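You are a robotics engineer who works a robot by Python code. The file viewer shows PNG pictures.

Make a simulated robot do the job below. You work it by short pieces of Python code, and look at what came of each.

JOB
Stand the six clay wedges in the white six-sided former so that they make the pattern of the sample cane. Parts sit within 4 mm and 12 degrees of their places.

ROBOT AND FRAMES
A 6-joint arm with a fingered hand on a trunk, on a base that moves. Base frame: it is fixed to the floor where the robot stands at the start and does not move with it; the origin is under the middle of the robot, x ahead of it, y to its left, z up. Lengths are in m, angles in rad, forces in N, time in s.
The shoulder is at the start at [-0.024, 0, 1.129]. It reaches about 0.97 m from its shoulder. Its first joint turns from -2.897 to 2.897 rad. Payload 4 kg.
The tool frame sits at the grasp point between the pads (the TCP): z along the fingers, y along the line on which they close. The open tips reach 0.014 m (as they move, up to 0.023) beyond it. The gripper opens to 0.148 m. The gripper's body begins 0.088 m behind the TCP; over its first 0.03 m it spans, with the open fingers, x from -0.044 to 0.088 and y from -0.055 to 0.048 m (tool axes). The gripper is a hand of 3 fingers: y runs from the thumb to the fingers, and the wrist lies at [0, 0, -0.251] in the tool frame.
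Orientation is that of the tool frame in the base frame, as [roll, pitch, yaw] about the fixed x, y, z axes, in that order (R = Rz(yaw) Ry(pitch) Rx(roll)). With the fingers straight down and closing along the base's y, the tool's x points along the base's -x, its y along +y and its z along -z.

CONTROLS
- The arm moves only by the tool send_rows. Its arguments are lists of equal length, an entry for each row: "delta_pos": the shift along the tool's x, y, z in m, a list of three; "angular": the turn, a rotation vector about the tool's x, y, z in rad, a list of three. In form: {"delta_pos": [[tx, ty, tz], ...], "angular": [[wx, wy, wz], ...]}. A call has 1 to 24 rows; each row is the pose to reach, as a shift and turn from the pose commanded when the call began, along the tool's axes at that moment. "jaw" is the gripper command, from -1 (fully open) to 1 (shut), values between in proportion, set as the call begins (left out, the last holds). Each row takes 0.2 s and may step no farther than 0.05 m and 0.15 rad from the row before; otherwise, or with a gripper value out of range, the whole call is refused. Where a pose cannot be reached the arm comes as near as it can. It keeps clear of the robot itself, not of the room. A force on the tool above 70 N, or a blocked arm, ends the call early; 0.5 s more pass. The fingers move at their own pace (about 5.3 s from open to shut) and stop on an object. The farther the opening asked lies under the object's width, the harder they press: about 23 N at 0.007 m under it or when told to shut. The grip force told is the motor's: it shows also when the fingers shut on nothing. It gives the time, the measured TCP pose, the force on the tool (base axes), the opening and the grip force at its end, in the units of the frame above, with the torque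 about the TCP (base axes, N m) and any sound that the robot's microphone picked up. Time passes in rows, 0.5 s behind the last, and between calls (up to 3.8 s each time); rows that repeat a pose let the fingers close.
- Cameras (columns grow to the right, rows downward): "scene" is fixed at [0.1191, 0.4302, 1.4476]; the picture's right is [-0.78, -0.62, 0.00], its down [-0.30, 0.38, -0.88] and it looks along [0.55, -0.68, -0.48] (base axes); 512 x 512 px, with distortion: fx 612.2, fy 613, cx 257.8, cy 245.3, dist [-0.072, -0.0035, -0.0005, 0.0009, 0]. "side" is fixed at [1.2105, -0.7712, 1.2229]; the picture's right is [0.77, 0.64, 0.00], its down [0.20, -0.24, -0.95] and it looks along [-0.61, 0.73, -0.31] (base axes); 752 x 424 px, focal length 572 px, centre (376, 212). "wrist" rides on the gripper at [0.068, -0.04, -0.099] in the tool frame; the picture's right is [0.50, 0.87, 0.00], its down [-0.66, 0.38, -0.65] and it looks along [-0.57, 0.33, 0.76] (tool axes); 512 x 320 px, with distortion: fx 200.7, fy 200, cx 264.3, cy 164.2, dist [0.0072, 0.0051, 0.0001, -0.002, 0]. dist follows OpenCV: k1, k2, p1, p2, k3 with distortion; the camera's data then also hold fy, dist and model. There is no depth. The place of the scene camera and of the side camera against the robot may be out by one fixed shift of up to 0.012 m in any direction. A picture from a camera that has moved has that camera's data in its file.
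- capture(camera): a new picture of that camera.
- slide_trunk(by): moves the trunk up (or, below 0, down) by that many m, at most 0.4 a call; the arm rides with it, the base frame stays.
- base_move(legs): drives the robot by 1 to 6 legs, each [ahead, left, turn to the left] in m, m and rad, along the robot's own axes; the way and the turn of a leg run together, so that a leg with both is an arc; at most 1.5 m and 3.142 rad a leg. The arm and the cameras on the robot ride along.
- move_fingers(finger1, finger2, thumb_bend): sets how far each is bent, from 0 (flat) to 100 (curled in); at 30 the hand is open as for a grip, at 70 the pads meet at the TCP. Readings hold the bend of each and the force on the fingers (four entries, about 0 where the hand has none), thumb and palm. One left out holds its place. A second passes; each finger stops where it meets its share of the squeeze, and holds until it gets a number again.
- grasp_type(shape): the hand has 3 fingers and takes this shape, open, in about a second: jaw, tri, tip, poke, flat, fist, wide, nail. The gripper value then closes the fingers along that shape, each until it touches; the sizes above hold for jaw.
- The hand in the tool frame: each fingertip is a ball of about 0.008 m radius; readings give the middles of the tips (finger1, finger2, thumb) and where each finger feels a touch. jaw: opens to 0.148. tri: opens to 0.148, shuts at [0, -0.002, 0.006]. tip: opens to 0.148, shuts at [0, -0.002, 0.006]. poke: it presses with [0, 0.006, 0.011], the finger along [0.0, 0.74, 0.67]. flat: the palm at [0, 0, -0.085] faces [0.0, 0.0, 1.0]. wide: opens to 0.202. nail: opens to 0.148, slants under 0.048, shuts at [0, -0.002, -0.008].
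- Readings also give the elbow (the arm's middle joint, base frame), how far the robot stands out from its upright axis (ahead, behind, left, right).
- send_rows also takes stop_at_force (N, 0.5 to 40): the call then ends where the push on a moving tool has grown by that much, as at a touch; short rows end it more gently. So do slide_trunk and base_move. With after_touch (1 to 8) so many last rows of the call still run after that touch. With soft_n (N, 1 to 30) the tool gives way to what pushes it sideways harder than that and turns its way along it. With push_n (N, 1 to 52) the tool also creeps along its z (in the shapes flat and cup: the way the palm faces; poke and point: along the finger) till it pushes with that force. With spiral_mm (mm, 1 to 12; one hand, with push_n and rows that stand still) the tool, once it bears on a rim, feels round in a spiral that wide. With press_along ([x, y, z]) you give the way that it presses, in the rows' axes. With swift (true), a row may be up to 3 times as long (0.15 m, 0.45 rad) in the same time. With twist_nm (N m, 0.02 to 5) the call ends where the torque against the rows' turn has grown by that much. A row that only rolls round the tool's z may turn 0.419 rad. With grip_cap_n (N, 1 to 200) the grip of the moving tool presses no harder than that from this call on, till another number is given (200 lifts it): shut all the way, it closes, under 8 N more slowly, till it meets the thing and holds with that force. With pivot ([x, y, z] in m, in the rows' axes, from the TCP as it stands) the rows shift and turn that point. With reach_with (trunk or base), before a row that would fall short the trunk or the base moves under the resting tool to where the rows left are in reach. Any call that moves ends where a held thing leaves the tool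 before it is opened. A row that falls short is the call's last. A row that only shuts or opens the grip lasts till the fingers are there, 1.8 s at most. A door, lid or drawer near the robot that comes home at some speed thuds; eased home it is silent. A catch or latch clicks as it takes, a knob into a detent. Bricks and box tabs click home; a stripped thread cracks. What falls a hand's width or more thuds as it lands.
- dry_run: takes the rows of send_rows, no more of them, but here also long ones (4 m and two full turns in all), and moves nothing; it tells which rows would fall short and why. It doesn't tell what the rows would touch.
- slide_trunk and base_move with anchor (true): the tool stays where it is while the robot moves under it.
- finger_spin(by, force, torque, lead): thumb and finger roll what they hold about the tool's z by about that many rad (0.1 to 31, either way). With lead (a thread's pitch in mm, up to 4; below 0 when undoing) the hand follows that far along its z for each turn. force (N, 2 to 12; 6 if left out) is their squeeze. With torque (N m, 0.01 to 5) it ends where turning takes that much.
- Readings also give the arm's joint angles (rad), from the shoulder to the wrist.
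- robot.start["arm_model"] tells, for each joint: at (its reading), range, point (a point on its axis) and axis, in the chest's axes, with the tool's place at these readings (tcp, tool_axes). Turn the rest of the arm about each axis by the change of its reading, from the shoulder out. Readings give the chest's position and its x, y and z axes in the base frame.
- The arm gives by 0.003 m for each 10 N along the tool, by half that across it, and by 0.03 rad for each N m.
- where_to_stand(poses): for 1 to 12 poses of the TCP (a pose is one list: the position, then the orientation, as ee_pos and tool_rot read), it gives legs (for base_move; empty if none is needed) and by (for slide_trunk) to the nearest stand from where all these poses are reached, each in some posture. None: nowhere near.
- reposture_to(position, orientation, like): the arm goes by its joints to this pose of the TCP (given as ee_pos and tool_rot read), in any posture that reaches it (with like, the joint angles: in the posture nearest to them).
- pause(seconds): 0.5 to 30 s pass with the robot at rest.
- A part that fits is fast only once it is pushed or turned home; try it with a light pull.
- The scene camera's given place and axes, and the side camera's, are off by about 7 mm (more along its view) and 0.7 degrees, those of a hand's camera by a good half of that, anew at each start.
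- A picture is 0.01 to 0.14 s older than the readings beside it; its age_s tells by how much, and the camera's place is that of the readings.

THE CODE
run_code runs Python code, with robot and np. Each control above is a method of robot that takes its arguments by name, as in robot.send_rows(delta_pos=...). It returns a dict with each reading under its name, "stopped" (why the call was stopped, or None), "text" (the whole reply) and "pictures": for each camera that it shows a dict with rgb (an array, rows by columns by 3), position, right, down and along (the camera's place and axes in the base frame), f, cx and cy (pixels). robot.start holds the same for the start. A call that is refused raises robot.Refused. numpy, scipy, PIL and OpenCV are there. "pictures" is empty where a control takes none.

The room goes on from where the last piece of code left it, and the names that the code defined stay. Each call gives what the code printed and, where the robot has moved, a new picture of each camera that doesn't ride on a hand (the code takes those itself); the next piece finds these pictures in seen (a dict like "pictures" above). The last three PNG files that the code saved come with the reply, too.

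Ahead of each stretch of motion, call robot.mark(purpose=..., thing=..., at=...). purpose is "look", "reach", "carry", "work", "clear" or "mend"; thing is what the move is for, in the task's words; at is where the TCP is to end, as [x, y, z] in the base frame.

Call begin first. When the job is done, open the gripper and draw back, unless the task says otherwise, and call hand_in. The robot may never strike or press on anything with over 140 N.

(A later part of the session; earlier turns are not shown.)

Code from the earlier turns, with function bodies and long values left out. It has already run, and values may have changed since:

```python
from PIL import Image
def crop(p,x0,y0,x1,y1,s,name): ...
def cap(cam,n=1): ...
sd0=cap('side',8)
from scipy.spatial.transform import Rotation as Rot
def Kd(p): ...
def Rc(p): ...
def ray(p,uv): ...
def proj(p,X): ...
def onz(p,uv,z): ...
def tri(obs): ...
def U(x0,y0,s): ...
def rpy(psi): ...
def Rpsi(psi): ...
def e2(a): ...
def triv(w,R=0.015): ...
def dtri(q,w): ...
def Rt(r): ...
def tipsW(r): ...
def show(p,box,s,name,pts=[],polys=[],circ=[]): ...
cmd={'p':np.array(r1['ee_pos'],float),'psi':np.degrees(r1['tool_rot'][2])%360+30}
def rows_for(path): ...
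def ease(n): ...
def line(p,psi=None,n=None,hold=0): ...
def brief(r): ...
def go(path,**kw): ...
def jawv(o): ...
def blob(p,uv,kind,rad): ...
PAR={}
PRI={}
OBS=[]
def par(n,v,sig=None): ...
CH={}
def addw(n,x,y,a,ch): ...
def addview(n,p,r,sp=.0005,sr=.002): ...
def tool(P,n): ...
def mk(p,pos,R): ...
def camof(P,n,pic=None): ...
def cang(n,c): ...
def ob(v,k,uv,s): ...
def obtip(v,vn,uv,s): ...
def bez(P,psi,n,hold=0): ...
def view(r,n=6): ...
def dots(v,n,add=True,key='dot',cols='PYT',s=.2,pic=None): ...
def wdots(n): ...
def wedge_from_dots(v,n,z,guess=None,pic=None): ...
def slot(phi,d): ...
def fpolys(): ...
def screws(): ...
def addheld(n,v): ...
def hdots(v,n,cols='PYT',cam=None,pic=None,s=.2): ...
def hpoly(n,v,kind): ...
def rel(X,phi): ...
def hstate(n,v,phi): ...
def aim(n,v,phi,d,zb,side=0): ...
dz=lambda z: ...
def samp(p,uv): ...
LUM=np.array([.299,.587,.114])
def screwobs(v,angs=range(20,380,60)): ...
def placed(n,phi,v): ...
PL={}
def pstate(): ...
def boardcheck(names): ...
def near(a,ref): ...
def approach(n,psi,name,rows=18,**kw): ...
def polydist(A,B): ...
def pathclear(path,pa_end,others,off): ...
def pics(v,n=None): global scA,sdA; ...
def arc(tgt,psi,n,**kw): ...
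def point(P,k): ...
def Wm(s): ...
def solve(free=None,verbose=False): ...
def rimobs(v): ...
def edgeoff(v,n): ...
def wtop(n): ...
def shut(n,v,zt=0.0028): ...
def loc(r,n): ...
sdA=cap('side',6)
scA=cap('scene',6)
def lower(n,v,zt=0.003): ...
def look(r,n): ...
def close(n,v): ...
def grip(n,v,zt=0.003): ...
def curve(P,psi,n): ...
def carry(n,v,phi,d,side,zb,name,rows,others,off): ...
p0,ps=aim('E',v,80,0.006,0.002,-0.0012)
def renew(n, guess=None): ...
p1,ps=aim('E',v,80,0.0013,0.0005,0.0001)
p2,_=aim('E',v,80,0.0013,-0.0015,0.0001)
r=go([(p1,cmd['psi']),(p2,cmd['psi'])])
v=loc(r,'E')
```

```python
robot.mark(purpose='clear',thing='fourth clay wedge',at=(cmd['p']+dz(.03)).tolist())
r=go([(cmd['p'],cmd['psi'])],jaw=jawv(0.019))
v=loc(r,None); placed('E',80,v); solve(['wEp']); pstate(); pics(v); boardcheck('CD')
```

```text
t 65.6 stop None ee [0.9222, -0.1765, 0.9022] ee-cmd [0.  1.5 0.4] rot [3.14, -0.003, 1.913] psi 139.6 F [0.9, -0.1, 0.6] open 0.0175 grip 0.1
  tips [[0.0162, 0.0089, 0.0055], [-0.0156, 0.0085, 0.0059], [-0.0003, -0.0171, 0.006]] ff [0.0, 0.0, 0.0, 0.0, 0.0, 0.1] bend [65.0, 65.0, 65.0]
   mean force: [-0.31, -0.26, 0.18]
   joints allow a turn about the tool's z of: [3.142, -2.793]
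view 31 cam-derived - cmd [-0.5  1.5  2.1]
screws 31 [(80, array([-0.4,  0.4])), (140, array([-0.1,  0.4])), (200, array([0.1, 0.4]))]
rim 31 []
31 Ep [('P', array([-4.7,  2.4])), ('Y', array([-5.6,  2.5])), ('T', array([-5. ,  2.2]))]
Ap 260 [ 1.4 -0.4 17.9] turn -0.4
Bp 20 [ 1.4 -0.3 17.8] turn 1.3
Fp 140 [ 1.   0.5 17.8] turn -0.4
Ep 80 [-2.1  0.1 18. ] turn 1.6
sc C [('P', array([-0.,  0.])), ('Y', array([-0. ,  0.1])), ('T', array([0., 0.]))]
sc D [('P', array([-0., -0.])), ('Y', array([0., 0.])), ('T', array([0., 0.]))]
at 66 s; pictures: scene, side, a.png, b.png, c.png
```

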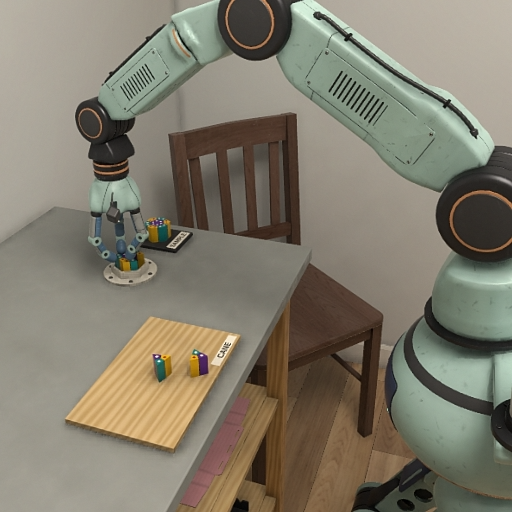

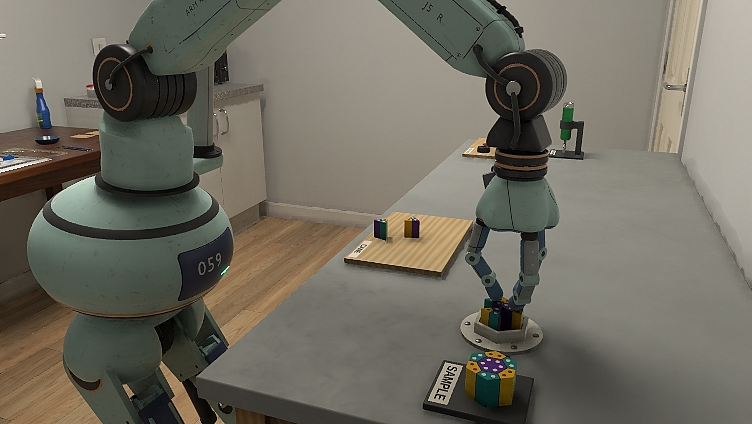

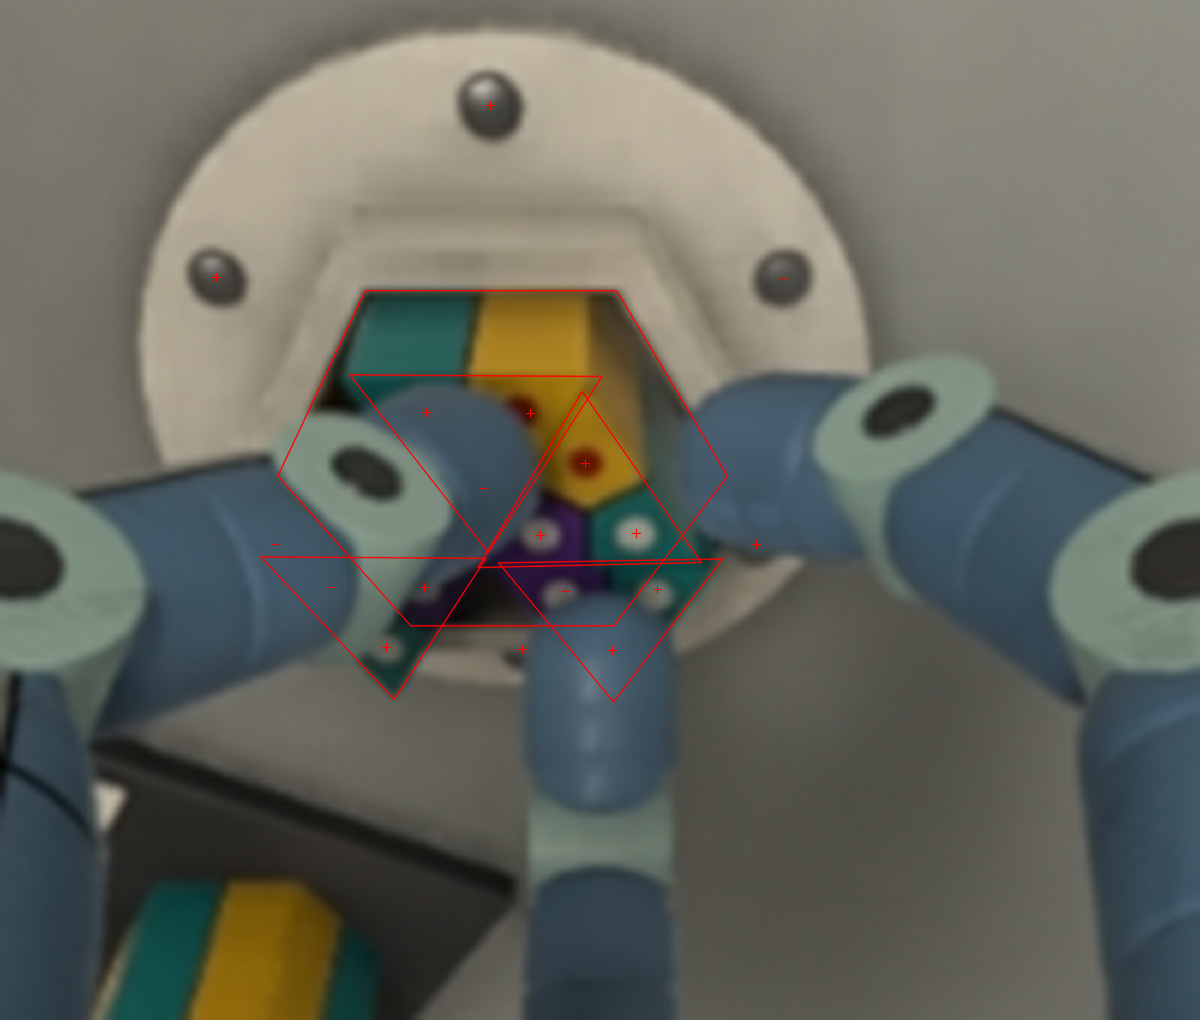

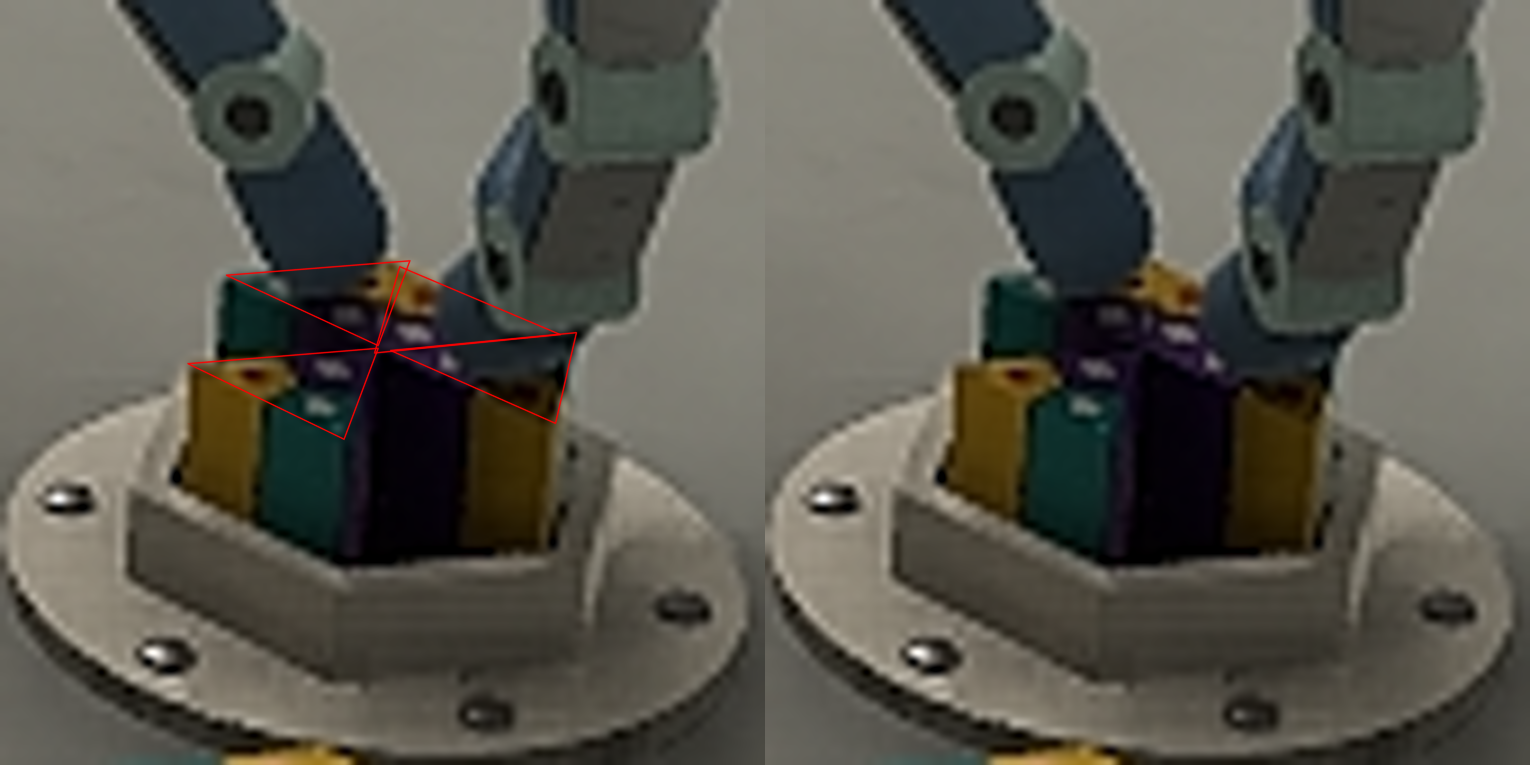

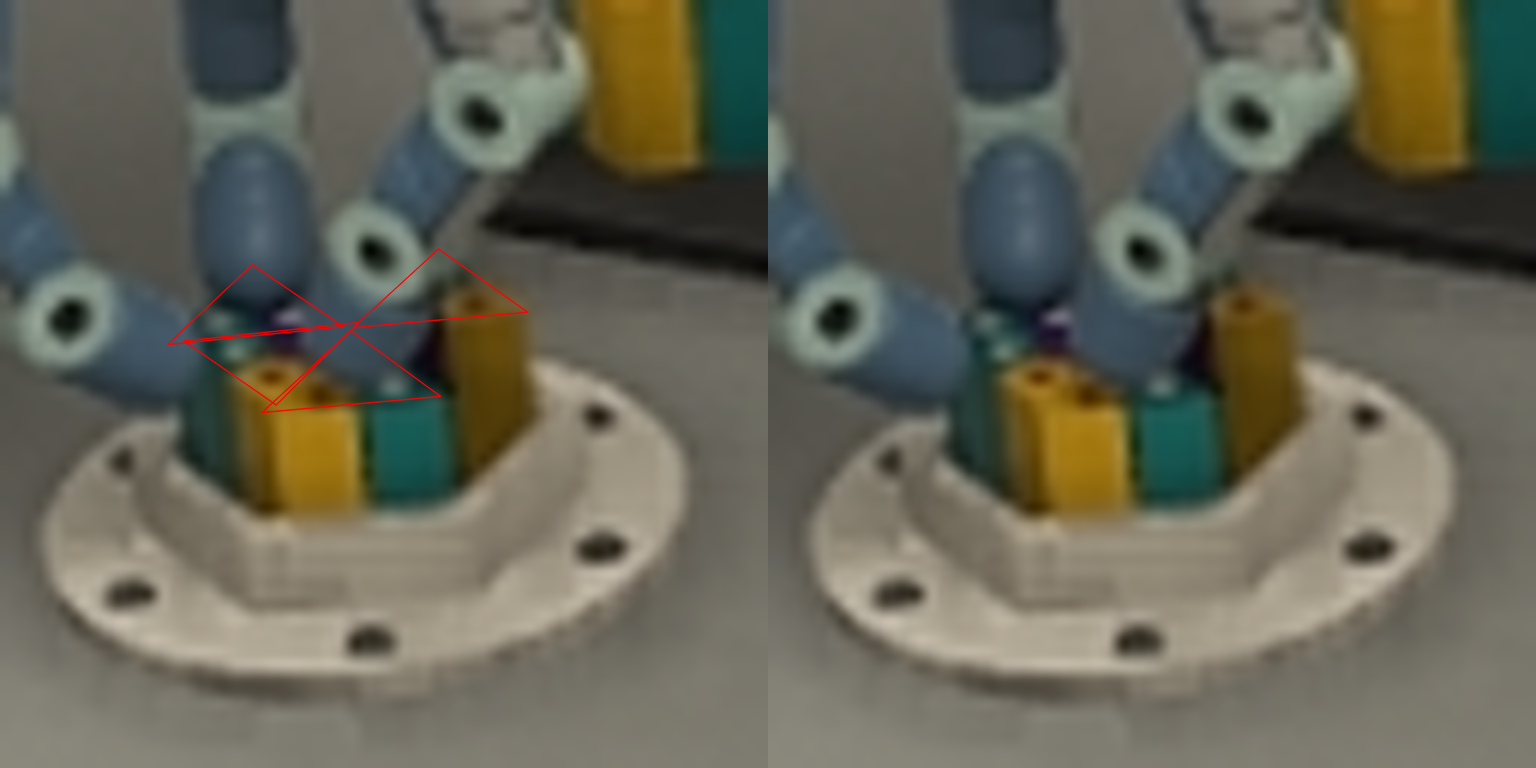

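```python
f=PAR['fm']
def hexa(ap,z): return np.array([np.r_[f[:2]+ap/np.cos(np.pi/6)*e2(f[2]+60*i),z] for i in range(6)])
def stretch(name,lo,hi):
    a=np.array(Image.open(name)).astype(float); Image.fromarray(np.clip((a-lo)/(hi-lo)*255,0,255).astype(np.uint8)).save(name)
c=camof(PAR,'9'); show(c,(265,135,325,185),20,'a.png',[hexa(.0256,f[5]),hexa(.0256,f[5]-.014),hexa(.0244,f[5]-.014)]); stretch('a.png',40,210)
show(camof(PAR,'sd',sd0),(468,302,534,346),20,'b.png',[hexa(.0256,f[5]),hexa(.0256,f[5]-.014)])
for k,a in [('9',20),('7',20),('9',80),('1',20),('1',80),('2',20),('2',320),('sd',140),('sd',80)]:
    c=camof(PAR,k); n=e2(a+f[2]+10); t=e2(a+f[2]+100); zs=np.arange(.003,-.021,-.001)
    tt={'9':(.0,.008) if a==20 else(-.011,-.004),'7':(.001,.009)}.get(k,(-.006,.006))
    X=np.array([[np.r_[f[:2]+.0256*n+s*t,f[5]+z] for z in zs] for s in np.linspace(*tt,9)])
    print(k,a,(samp(c,proj(c,X.reshape(-1,3)).reshape(9,-1,2)).mean(0)@LUM).round().astype(int))
show(camof(PAR,'31'),(205,90,305,185),12,'c.png'); stretch('c.png',0,170)
```

```text
9 20 [167 167 153 125 109 107 107 100  86  80  79  79  79  78  78  77  75  72  69  70  74  77  79  80]
7 20 [163 163 153 131 112 108 107  95  84  82  82  81  81  80  79  76  73  73  76  84  89  90  90  90]
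9 80 [186 186 173 141 106  88  82  76  69  63  62  61  60  60  59  57  56  56  59  66  73  77  78  77]
1 20 [189 189 185 179 171 162 152 143 135 128 124 120 118 117 117 118 120 124 129 134 139 143 147 149]
1 80 [200 191 179 165 150 135 120 107  96  86  80  76  75  76  80  85  92  99 107 115 122 127 131 134]
2 20 [149 158 157 148 137 126 115 105  98  93  89  85  83  81  79  79  82  89 100 109 115 117 118 120]
2 320 [133 147 153 144 130 116 106  97  91  86  83  81  79  77  76  77  81  89 101 111 117 120 121 122]
sd 140 [133 197 235 175  83  78  92  79  77  76  71  66  61  56  55  54  49  45  61  78  80  80  82 100]
sd 80 [158 212 219 169 115 121 123  86  74  81  79  73  69  68  67  65  55  44  98 154 144 137 137 137]
at 66 s; pictures: a.png, b.png, c.png
```

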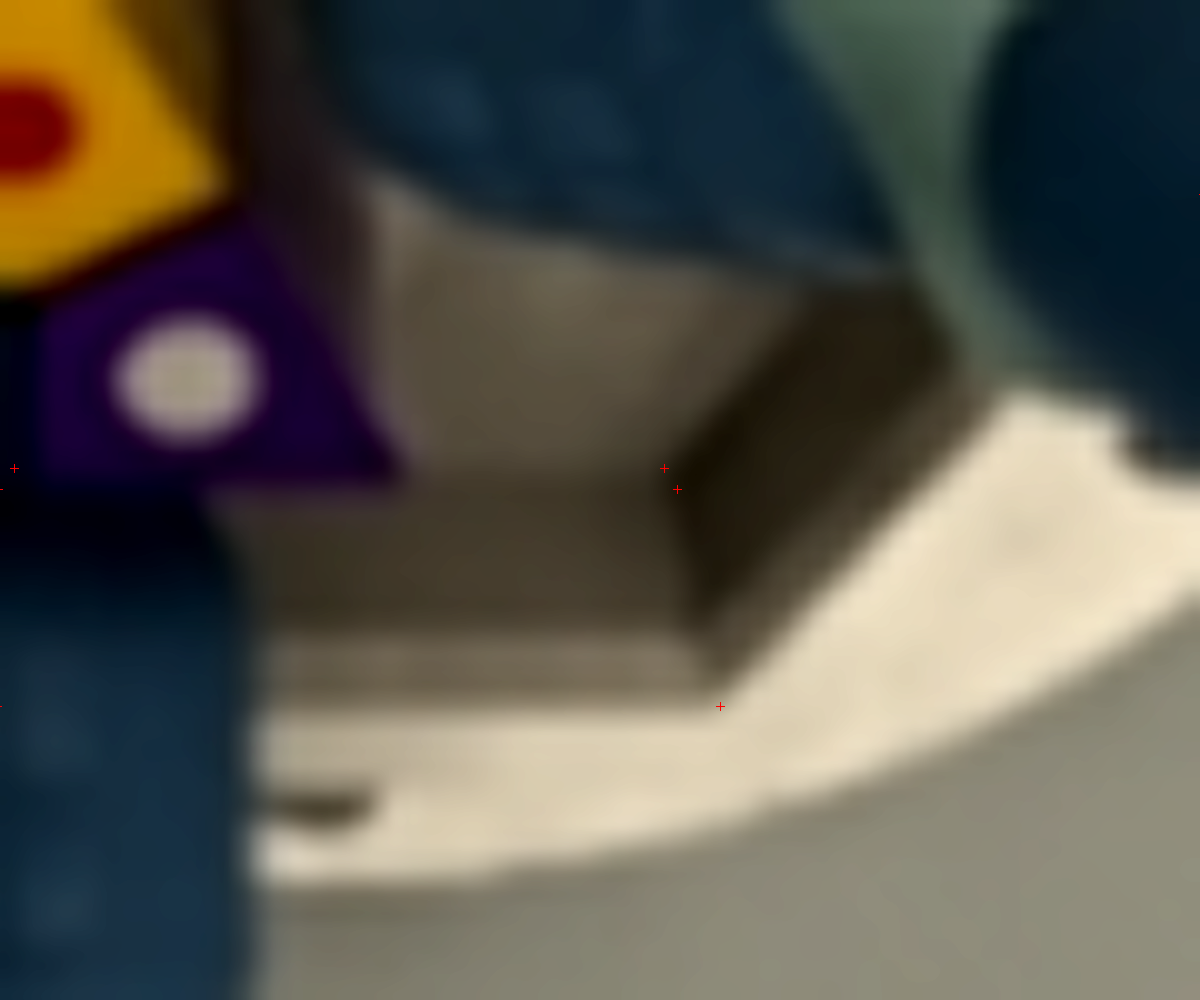

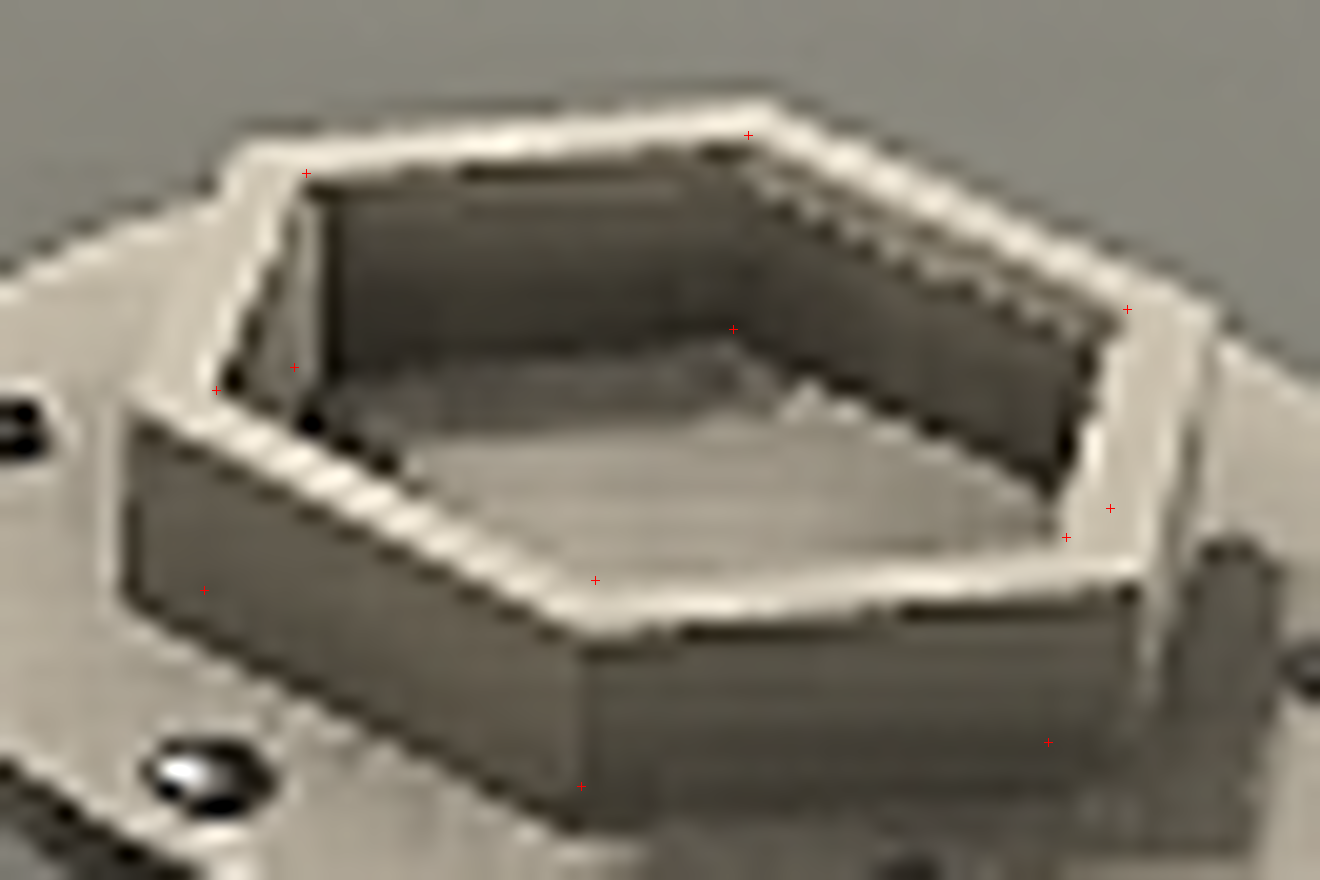

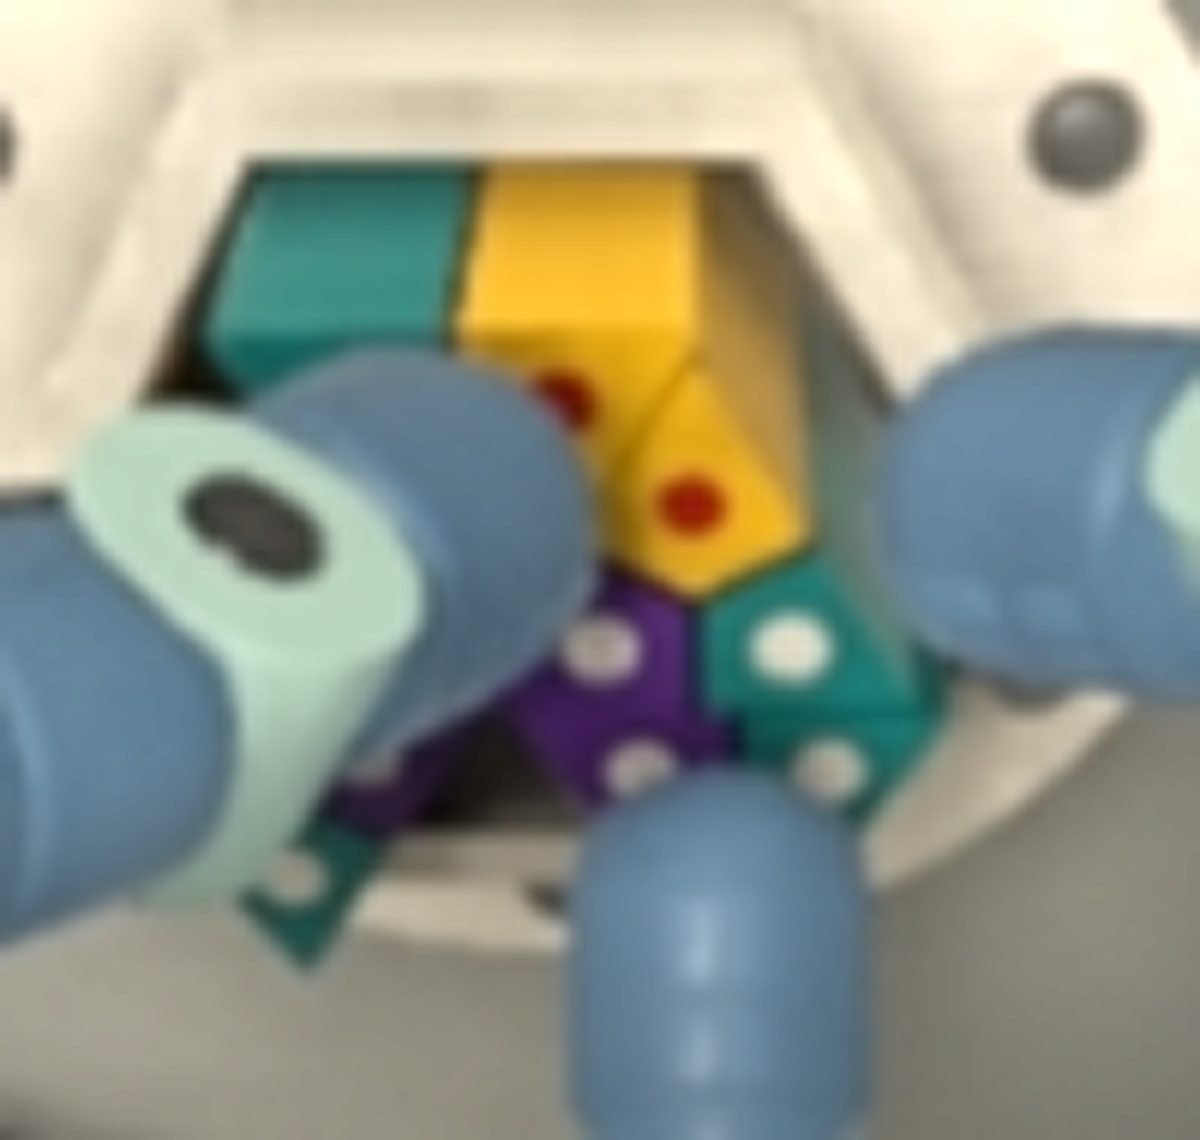

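```python
v31=v
renew('Fp',0.0011*e2(230)); renew('Bp',0.0006*e2(300)); renew('Ap')
u=U(205,90,12)
for k,q in {('dot','Fp','Y'):(560,403),('dot','Bp','P'):(640,772),('dot','Bp','T'):(829,770),('dot','Ap','T'):(292,876)}.items(): ob(v31,k,u(*q),.4)
OFFB=np.array([0.0,0.002,0.0])
r,v=approach('C',122,'fifth clay wedge',rows=18)
show(camof(PAR,v),(130,0,410,260),4,'a.png',[wdots(n) for n in 'CD'],[wtop(n) for n in 'CD']);
sdA=cap('side',8); scA=cap('scene',6)
for n in PL: dots('sd',n,pic=sdA,s=.25)
solve(['w'+n for n in PL]); pstate()
show(camof(PAR,'sd',sdA),(460,288,545,353),12,'b.png',[wdots(n) for n in PL]);show(camof(PAR,'sd',sdA),(460,288,545,353),12,'c.png');
```

```text
t 69.5 stop None ee [0.6491, -0.0155, 0.9176] ee-cmd [0.6 0.9 0.6] rot [3.139, -0.004, 1.616] psi 122.6 F [0.6, -0.2, 1.1] open 0.0175 grip 0.1
  tips [[0.0153, 0.0077, 0.0063], [-0.0156, 0.0085, 0.0059], [-0.0003, -0.0171, 0.006]] ff [0.1, 0.0, 0.0, 0.0, 0.0, 0.0] bend [65.0, 65.0, 65.0]
   joints allow a turn about the tool's z of: [2.269, -3.665]
view 32 cam-derived - cmd [-0.6  2.1  0.1]
32 C [('P', array([-0.4, -0.1])), ('Y', array([-0.8, -0.2])), ('T', array([-0.3, -0.3]))]
sd Ap [('P', array([-0.3,  0.1])), ('Y', array([-0.1,  0. ])), ('T', array([-0.1,  0. ]))]
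sd Bp [('P', array([-0.1,  0.1])), ('Y', array([-0.2,  0.1])), ('T', array([0. , 0.1]))]
sd Fp [('P', array([ 0.1, -0.1])), ('Y', array([ 0. , -0.1])), ('T', array([-0. , -0.1]))]
sd Ep [('P', array([-0.1,  0.1])), ('Y', array([-0. ,  0.1])), ('T', array([-0.1,  0.2]))]
Ap 260 [ 1.6 -0.4 17.9] turn 0.6
Bp 20 [ 1.5 -1.2 17.9] turn 0.6
Fp 140 [ 1.2  1.6 17.9] turn 0.4
Ep 80 [-2.1  0.  17.9] turn 1.5
at 70 s; pictures: scene, side, a.png, b.png, c.png
```

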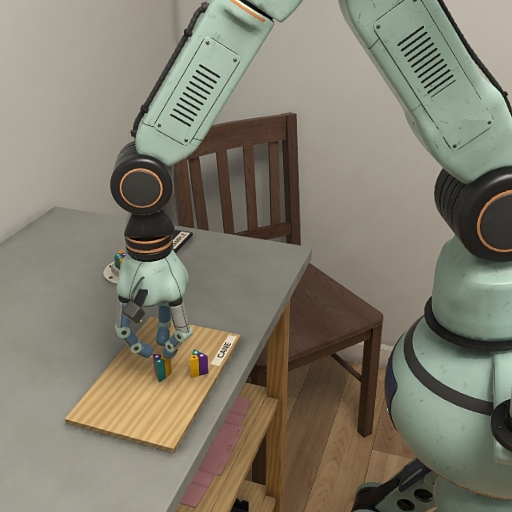

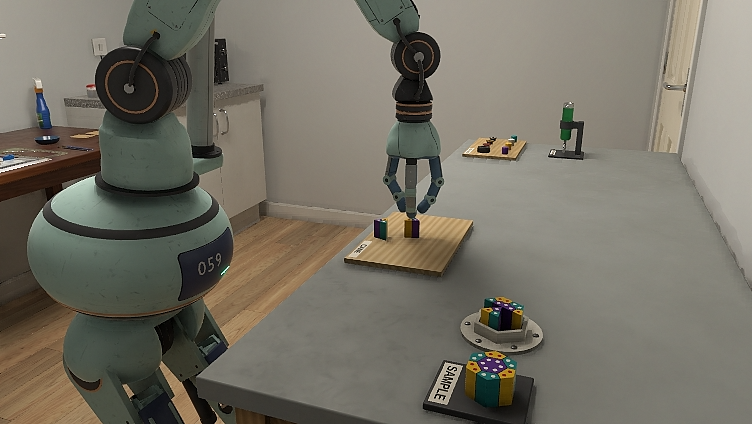

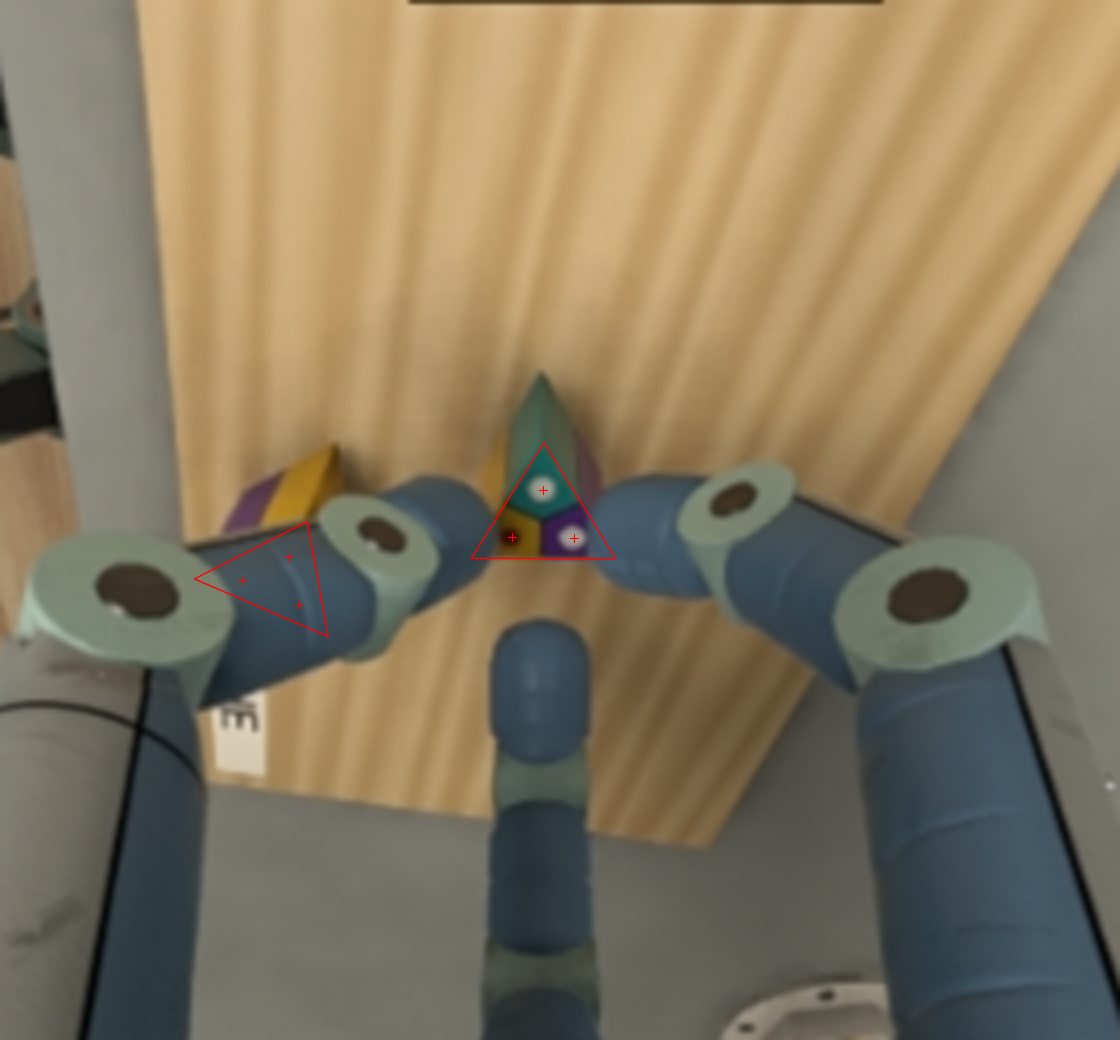

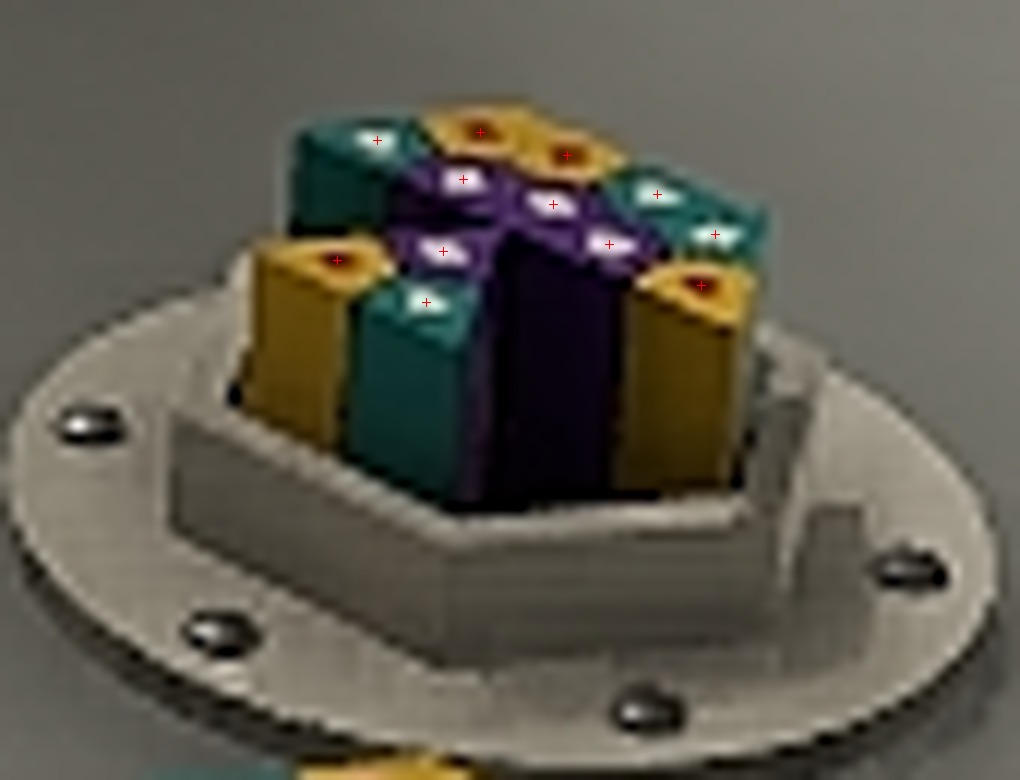

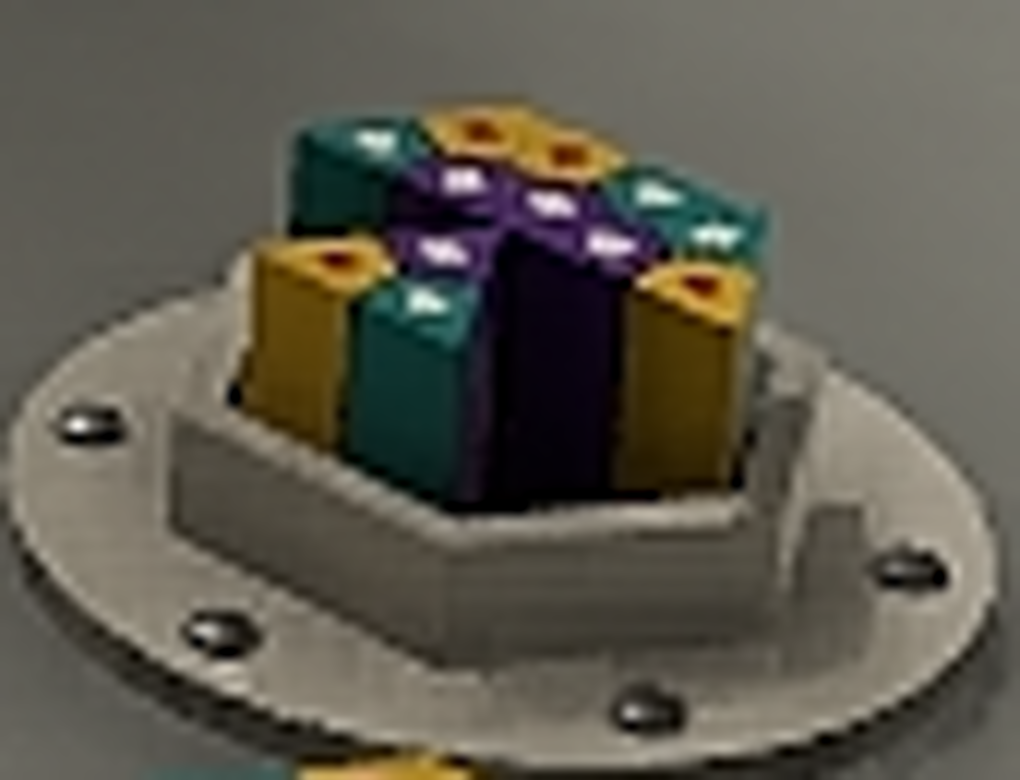

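```python
dots(v,'C',cols='PT'); u=U(130,0,4); ob(v,('bd',1),u(709,850),.6); ob(v,('bot','C','T'),u(541,369),.6); ob(v,('bot','D','Y'),u(336,442),.6)
solve(['v'+v,'wC'])
GC=np.array([-0.0003,-0.0006])
r,v=grip('C',v,0.0034)
```

```text
32 C [('P', array([-0.4, -0.1])), ('T', array([-0.3, -0.3]))]
move [  0.2   0.9 -20.8] -0.2
t 70.8 stop None ee [0.6497, -0.0149, 0.8952] ee-cmd [ 1.   0.6 -1. ] rot [3.14, -0.001, 1.608] psi 122.1 F [0.7, -0.2, 1.1] open 0.0286 grip 0.0
  tips [[0.0206, 0.0113, 0.0059], [-0.0207, 0.0104, 0.006], [-0.0004, -0.0235, 0.005]] ff [0.0, 0.0, 0.0, 0.1, 0.0, 0.0] bend [62.0, 62.0, 62.0]
   joints allow a turn about the tool's z of: [2.269, -3.665]
view 33 cam-derived - cmd [0.7 3.7 0.6]
33 C [('P', array([-0.4, -0.2])), ('Y', array([-0.5, -0.1])), ('T', array([-0.4, -0. ]))]
wedge in tool [-1.2 -1.3  3.5]
t 71.1 stop None ee [0.6489, -0.0142, 0.896] ee-cmd [ 0.9  2.2 -0.1] rot [3.14, -0.001, 1.608] psi 122.1 F [0.2, 0.9, -0.3] open 0.0286 grip 0.0
  tips [[0.0206, 0.0113, 0.0059], [-0.0207, 0.0104, 0.006], [-0.0004, -0.0235, 0.005]] ff [0.0, 0.1, 0.0, 0.0, 0.0, 0.0] bend [62.0, 62.0, 62.0]
   joints allow a turn about the tool's z of: [2.269, -3.665]
view 34 cam-derived - cmd [0.1 3.6 1.5]
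34 C [('P', array([-0.6, -0. ])), ('Y', array([-0.6,  0. ])), ('T', array([-0.6, -0. ]))]
wedge in tool [-1.1 -0.4  4.1]
t 72.4 stop None ee [0.6488, -0.0142, 0.8959] ee-cmd [ 0.8  2.2 -0.2] rot [3.14, -0.001, 1.608] psi 122.1 F [-0.7, -0.5, 0.3] open 0.0114 grip 4.9
  tips [[0.0124, 0.0076, 0.0058], [-0.012, 0.0074, 0.0061], [0.0002, -0.0129, 0.0057]] ff [5.2, 5.2, 0.1, 0.0, 5.2, 0.1] bend [67.0, 67.0, 67.0]
   mean force: [-0.15, 0.14, 0.18]
   touch: [[0.0061, 0.004, 0.0064], [-0.0071, 0.0043, 0.0063], [0.0007, -0.0065, 0.0059]]
   joints allow a turn about the tool's z of: [2.269, -3.665]
view 35 cam-derived - cmd [0.1 3.5 1.4]
held C [ 0.6502 -0.0145  0.8926] 1.0928974305630261 0.006650104989913411 was [ 0.6485 -0.0144  2.3802] in tool [-0.0012  0.0013  0.0041]
at 72 s; pictures: scene, side, a.png
```

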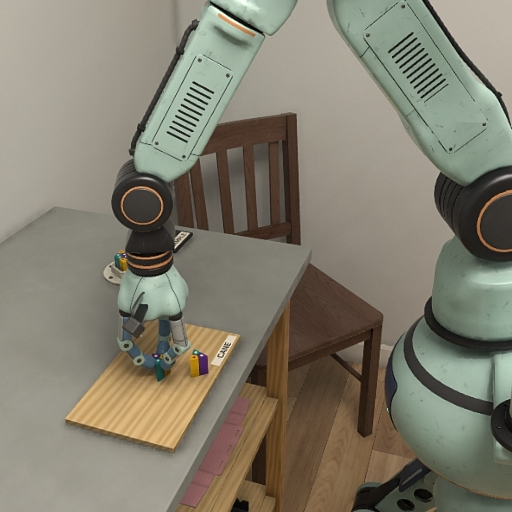

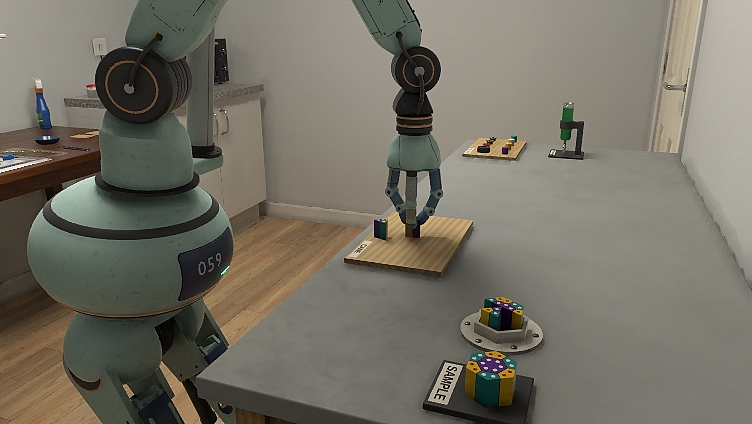

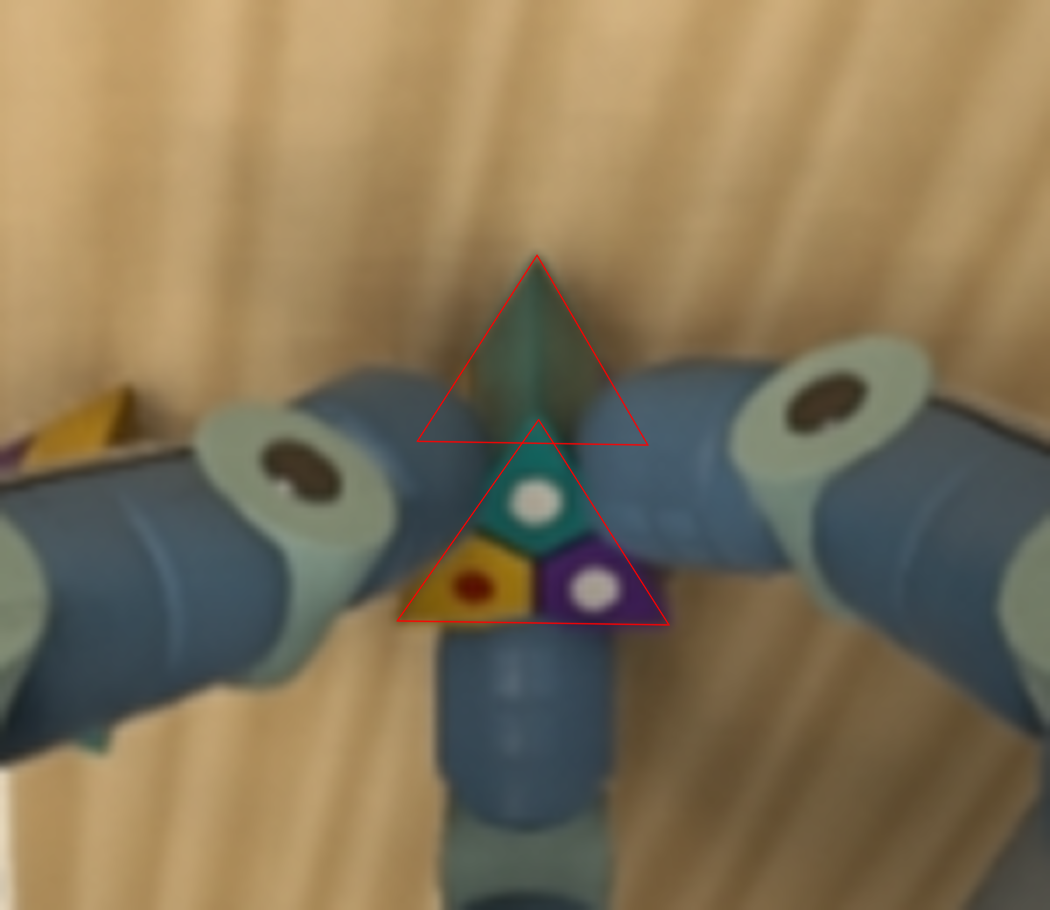

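```python
r,v=carry('C',v,200,0.009,0.0007,0.005,'fifth clay wedge',20,['Ap','Bp','Fp','Ep','D'],np.array([0.0005,0.0018,0.0015]))
hstate('C',v,200); pics(v,'C')
```

```text
turn 18.470067602908728 step 0.040138871479289434 0.024056977069902938 clear {'Ap': np.float64(5.4), 'Bp': np.float64(7.0), 'Fp': np.float64(3.4), 'Ep': np.float64(8.8), 'D': np.float64(29.0)}
t 76.9 stop None ee [0.8974, -0.2006, 0.91] ee-cmd [2.1 1.2 1.2] rot [3.139, 0.003, 1.934] psi 140.8 F [1.0, -0.4, 0.5] open 0.0113 grip 4.5
  tips [[0.0124, 0.0076, 0.0058], [-0.0128, 0.0075, 0.0052], [0.0002, -0.0129, 0.0057]] ff [4.7, 5.0, 0.0, 0.0, 5.1, 0.0] bend [67.0, 67.0, 67.0]
   touch: [[0.0067, 0.0044, 0.0069], [-0.0066, 0.0037, 0.0062], [-0.0006, -0.0072, 0.0052]]
   joints allow a turn about the tool's z of: [3.142, -2.793]
view 36 cam-derived - cmd [0.7 2.4 2.6]
screws 36 [(80, array([0.7, 0.5])), (140, array([0.7, 0.5])), (200, array([0.8, 0.4]))]
rim 36 []
hdots 36 C [('P', array([0., 0.])), ('Y', array([-0.3, -0.1])), ('T', array([-0.1, -0. ]))]
held C top (out,side,over rim) [ 8.9  1.  37.5] bottom [8.8 1.  5.3] turn 0.2
at 77 s; pictures: scene, side, a.png, b.png, c.png
```

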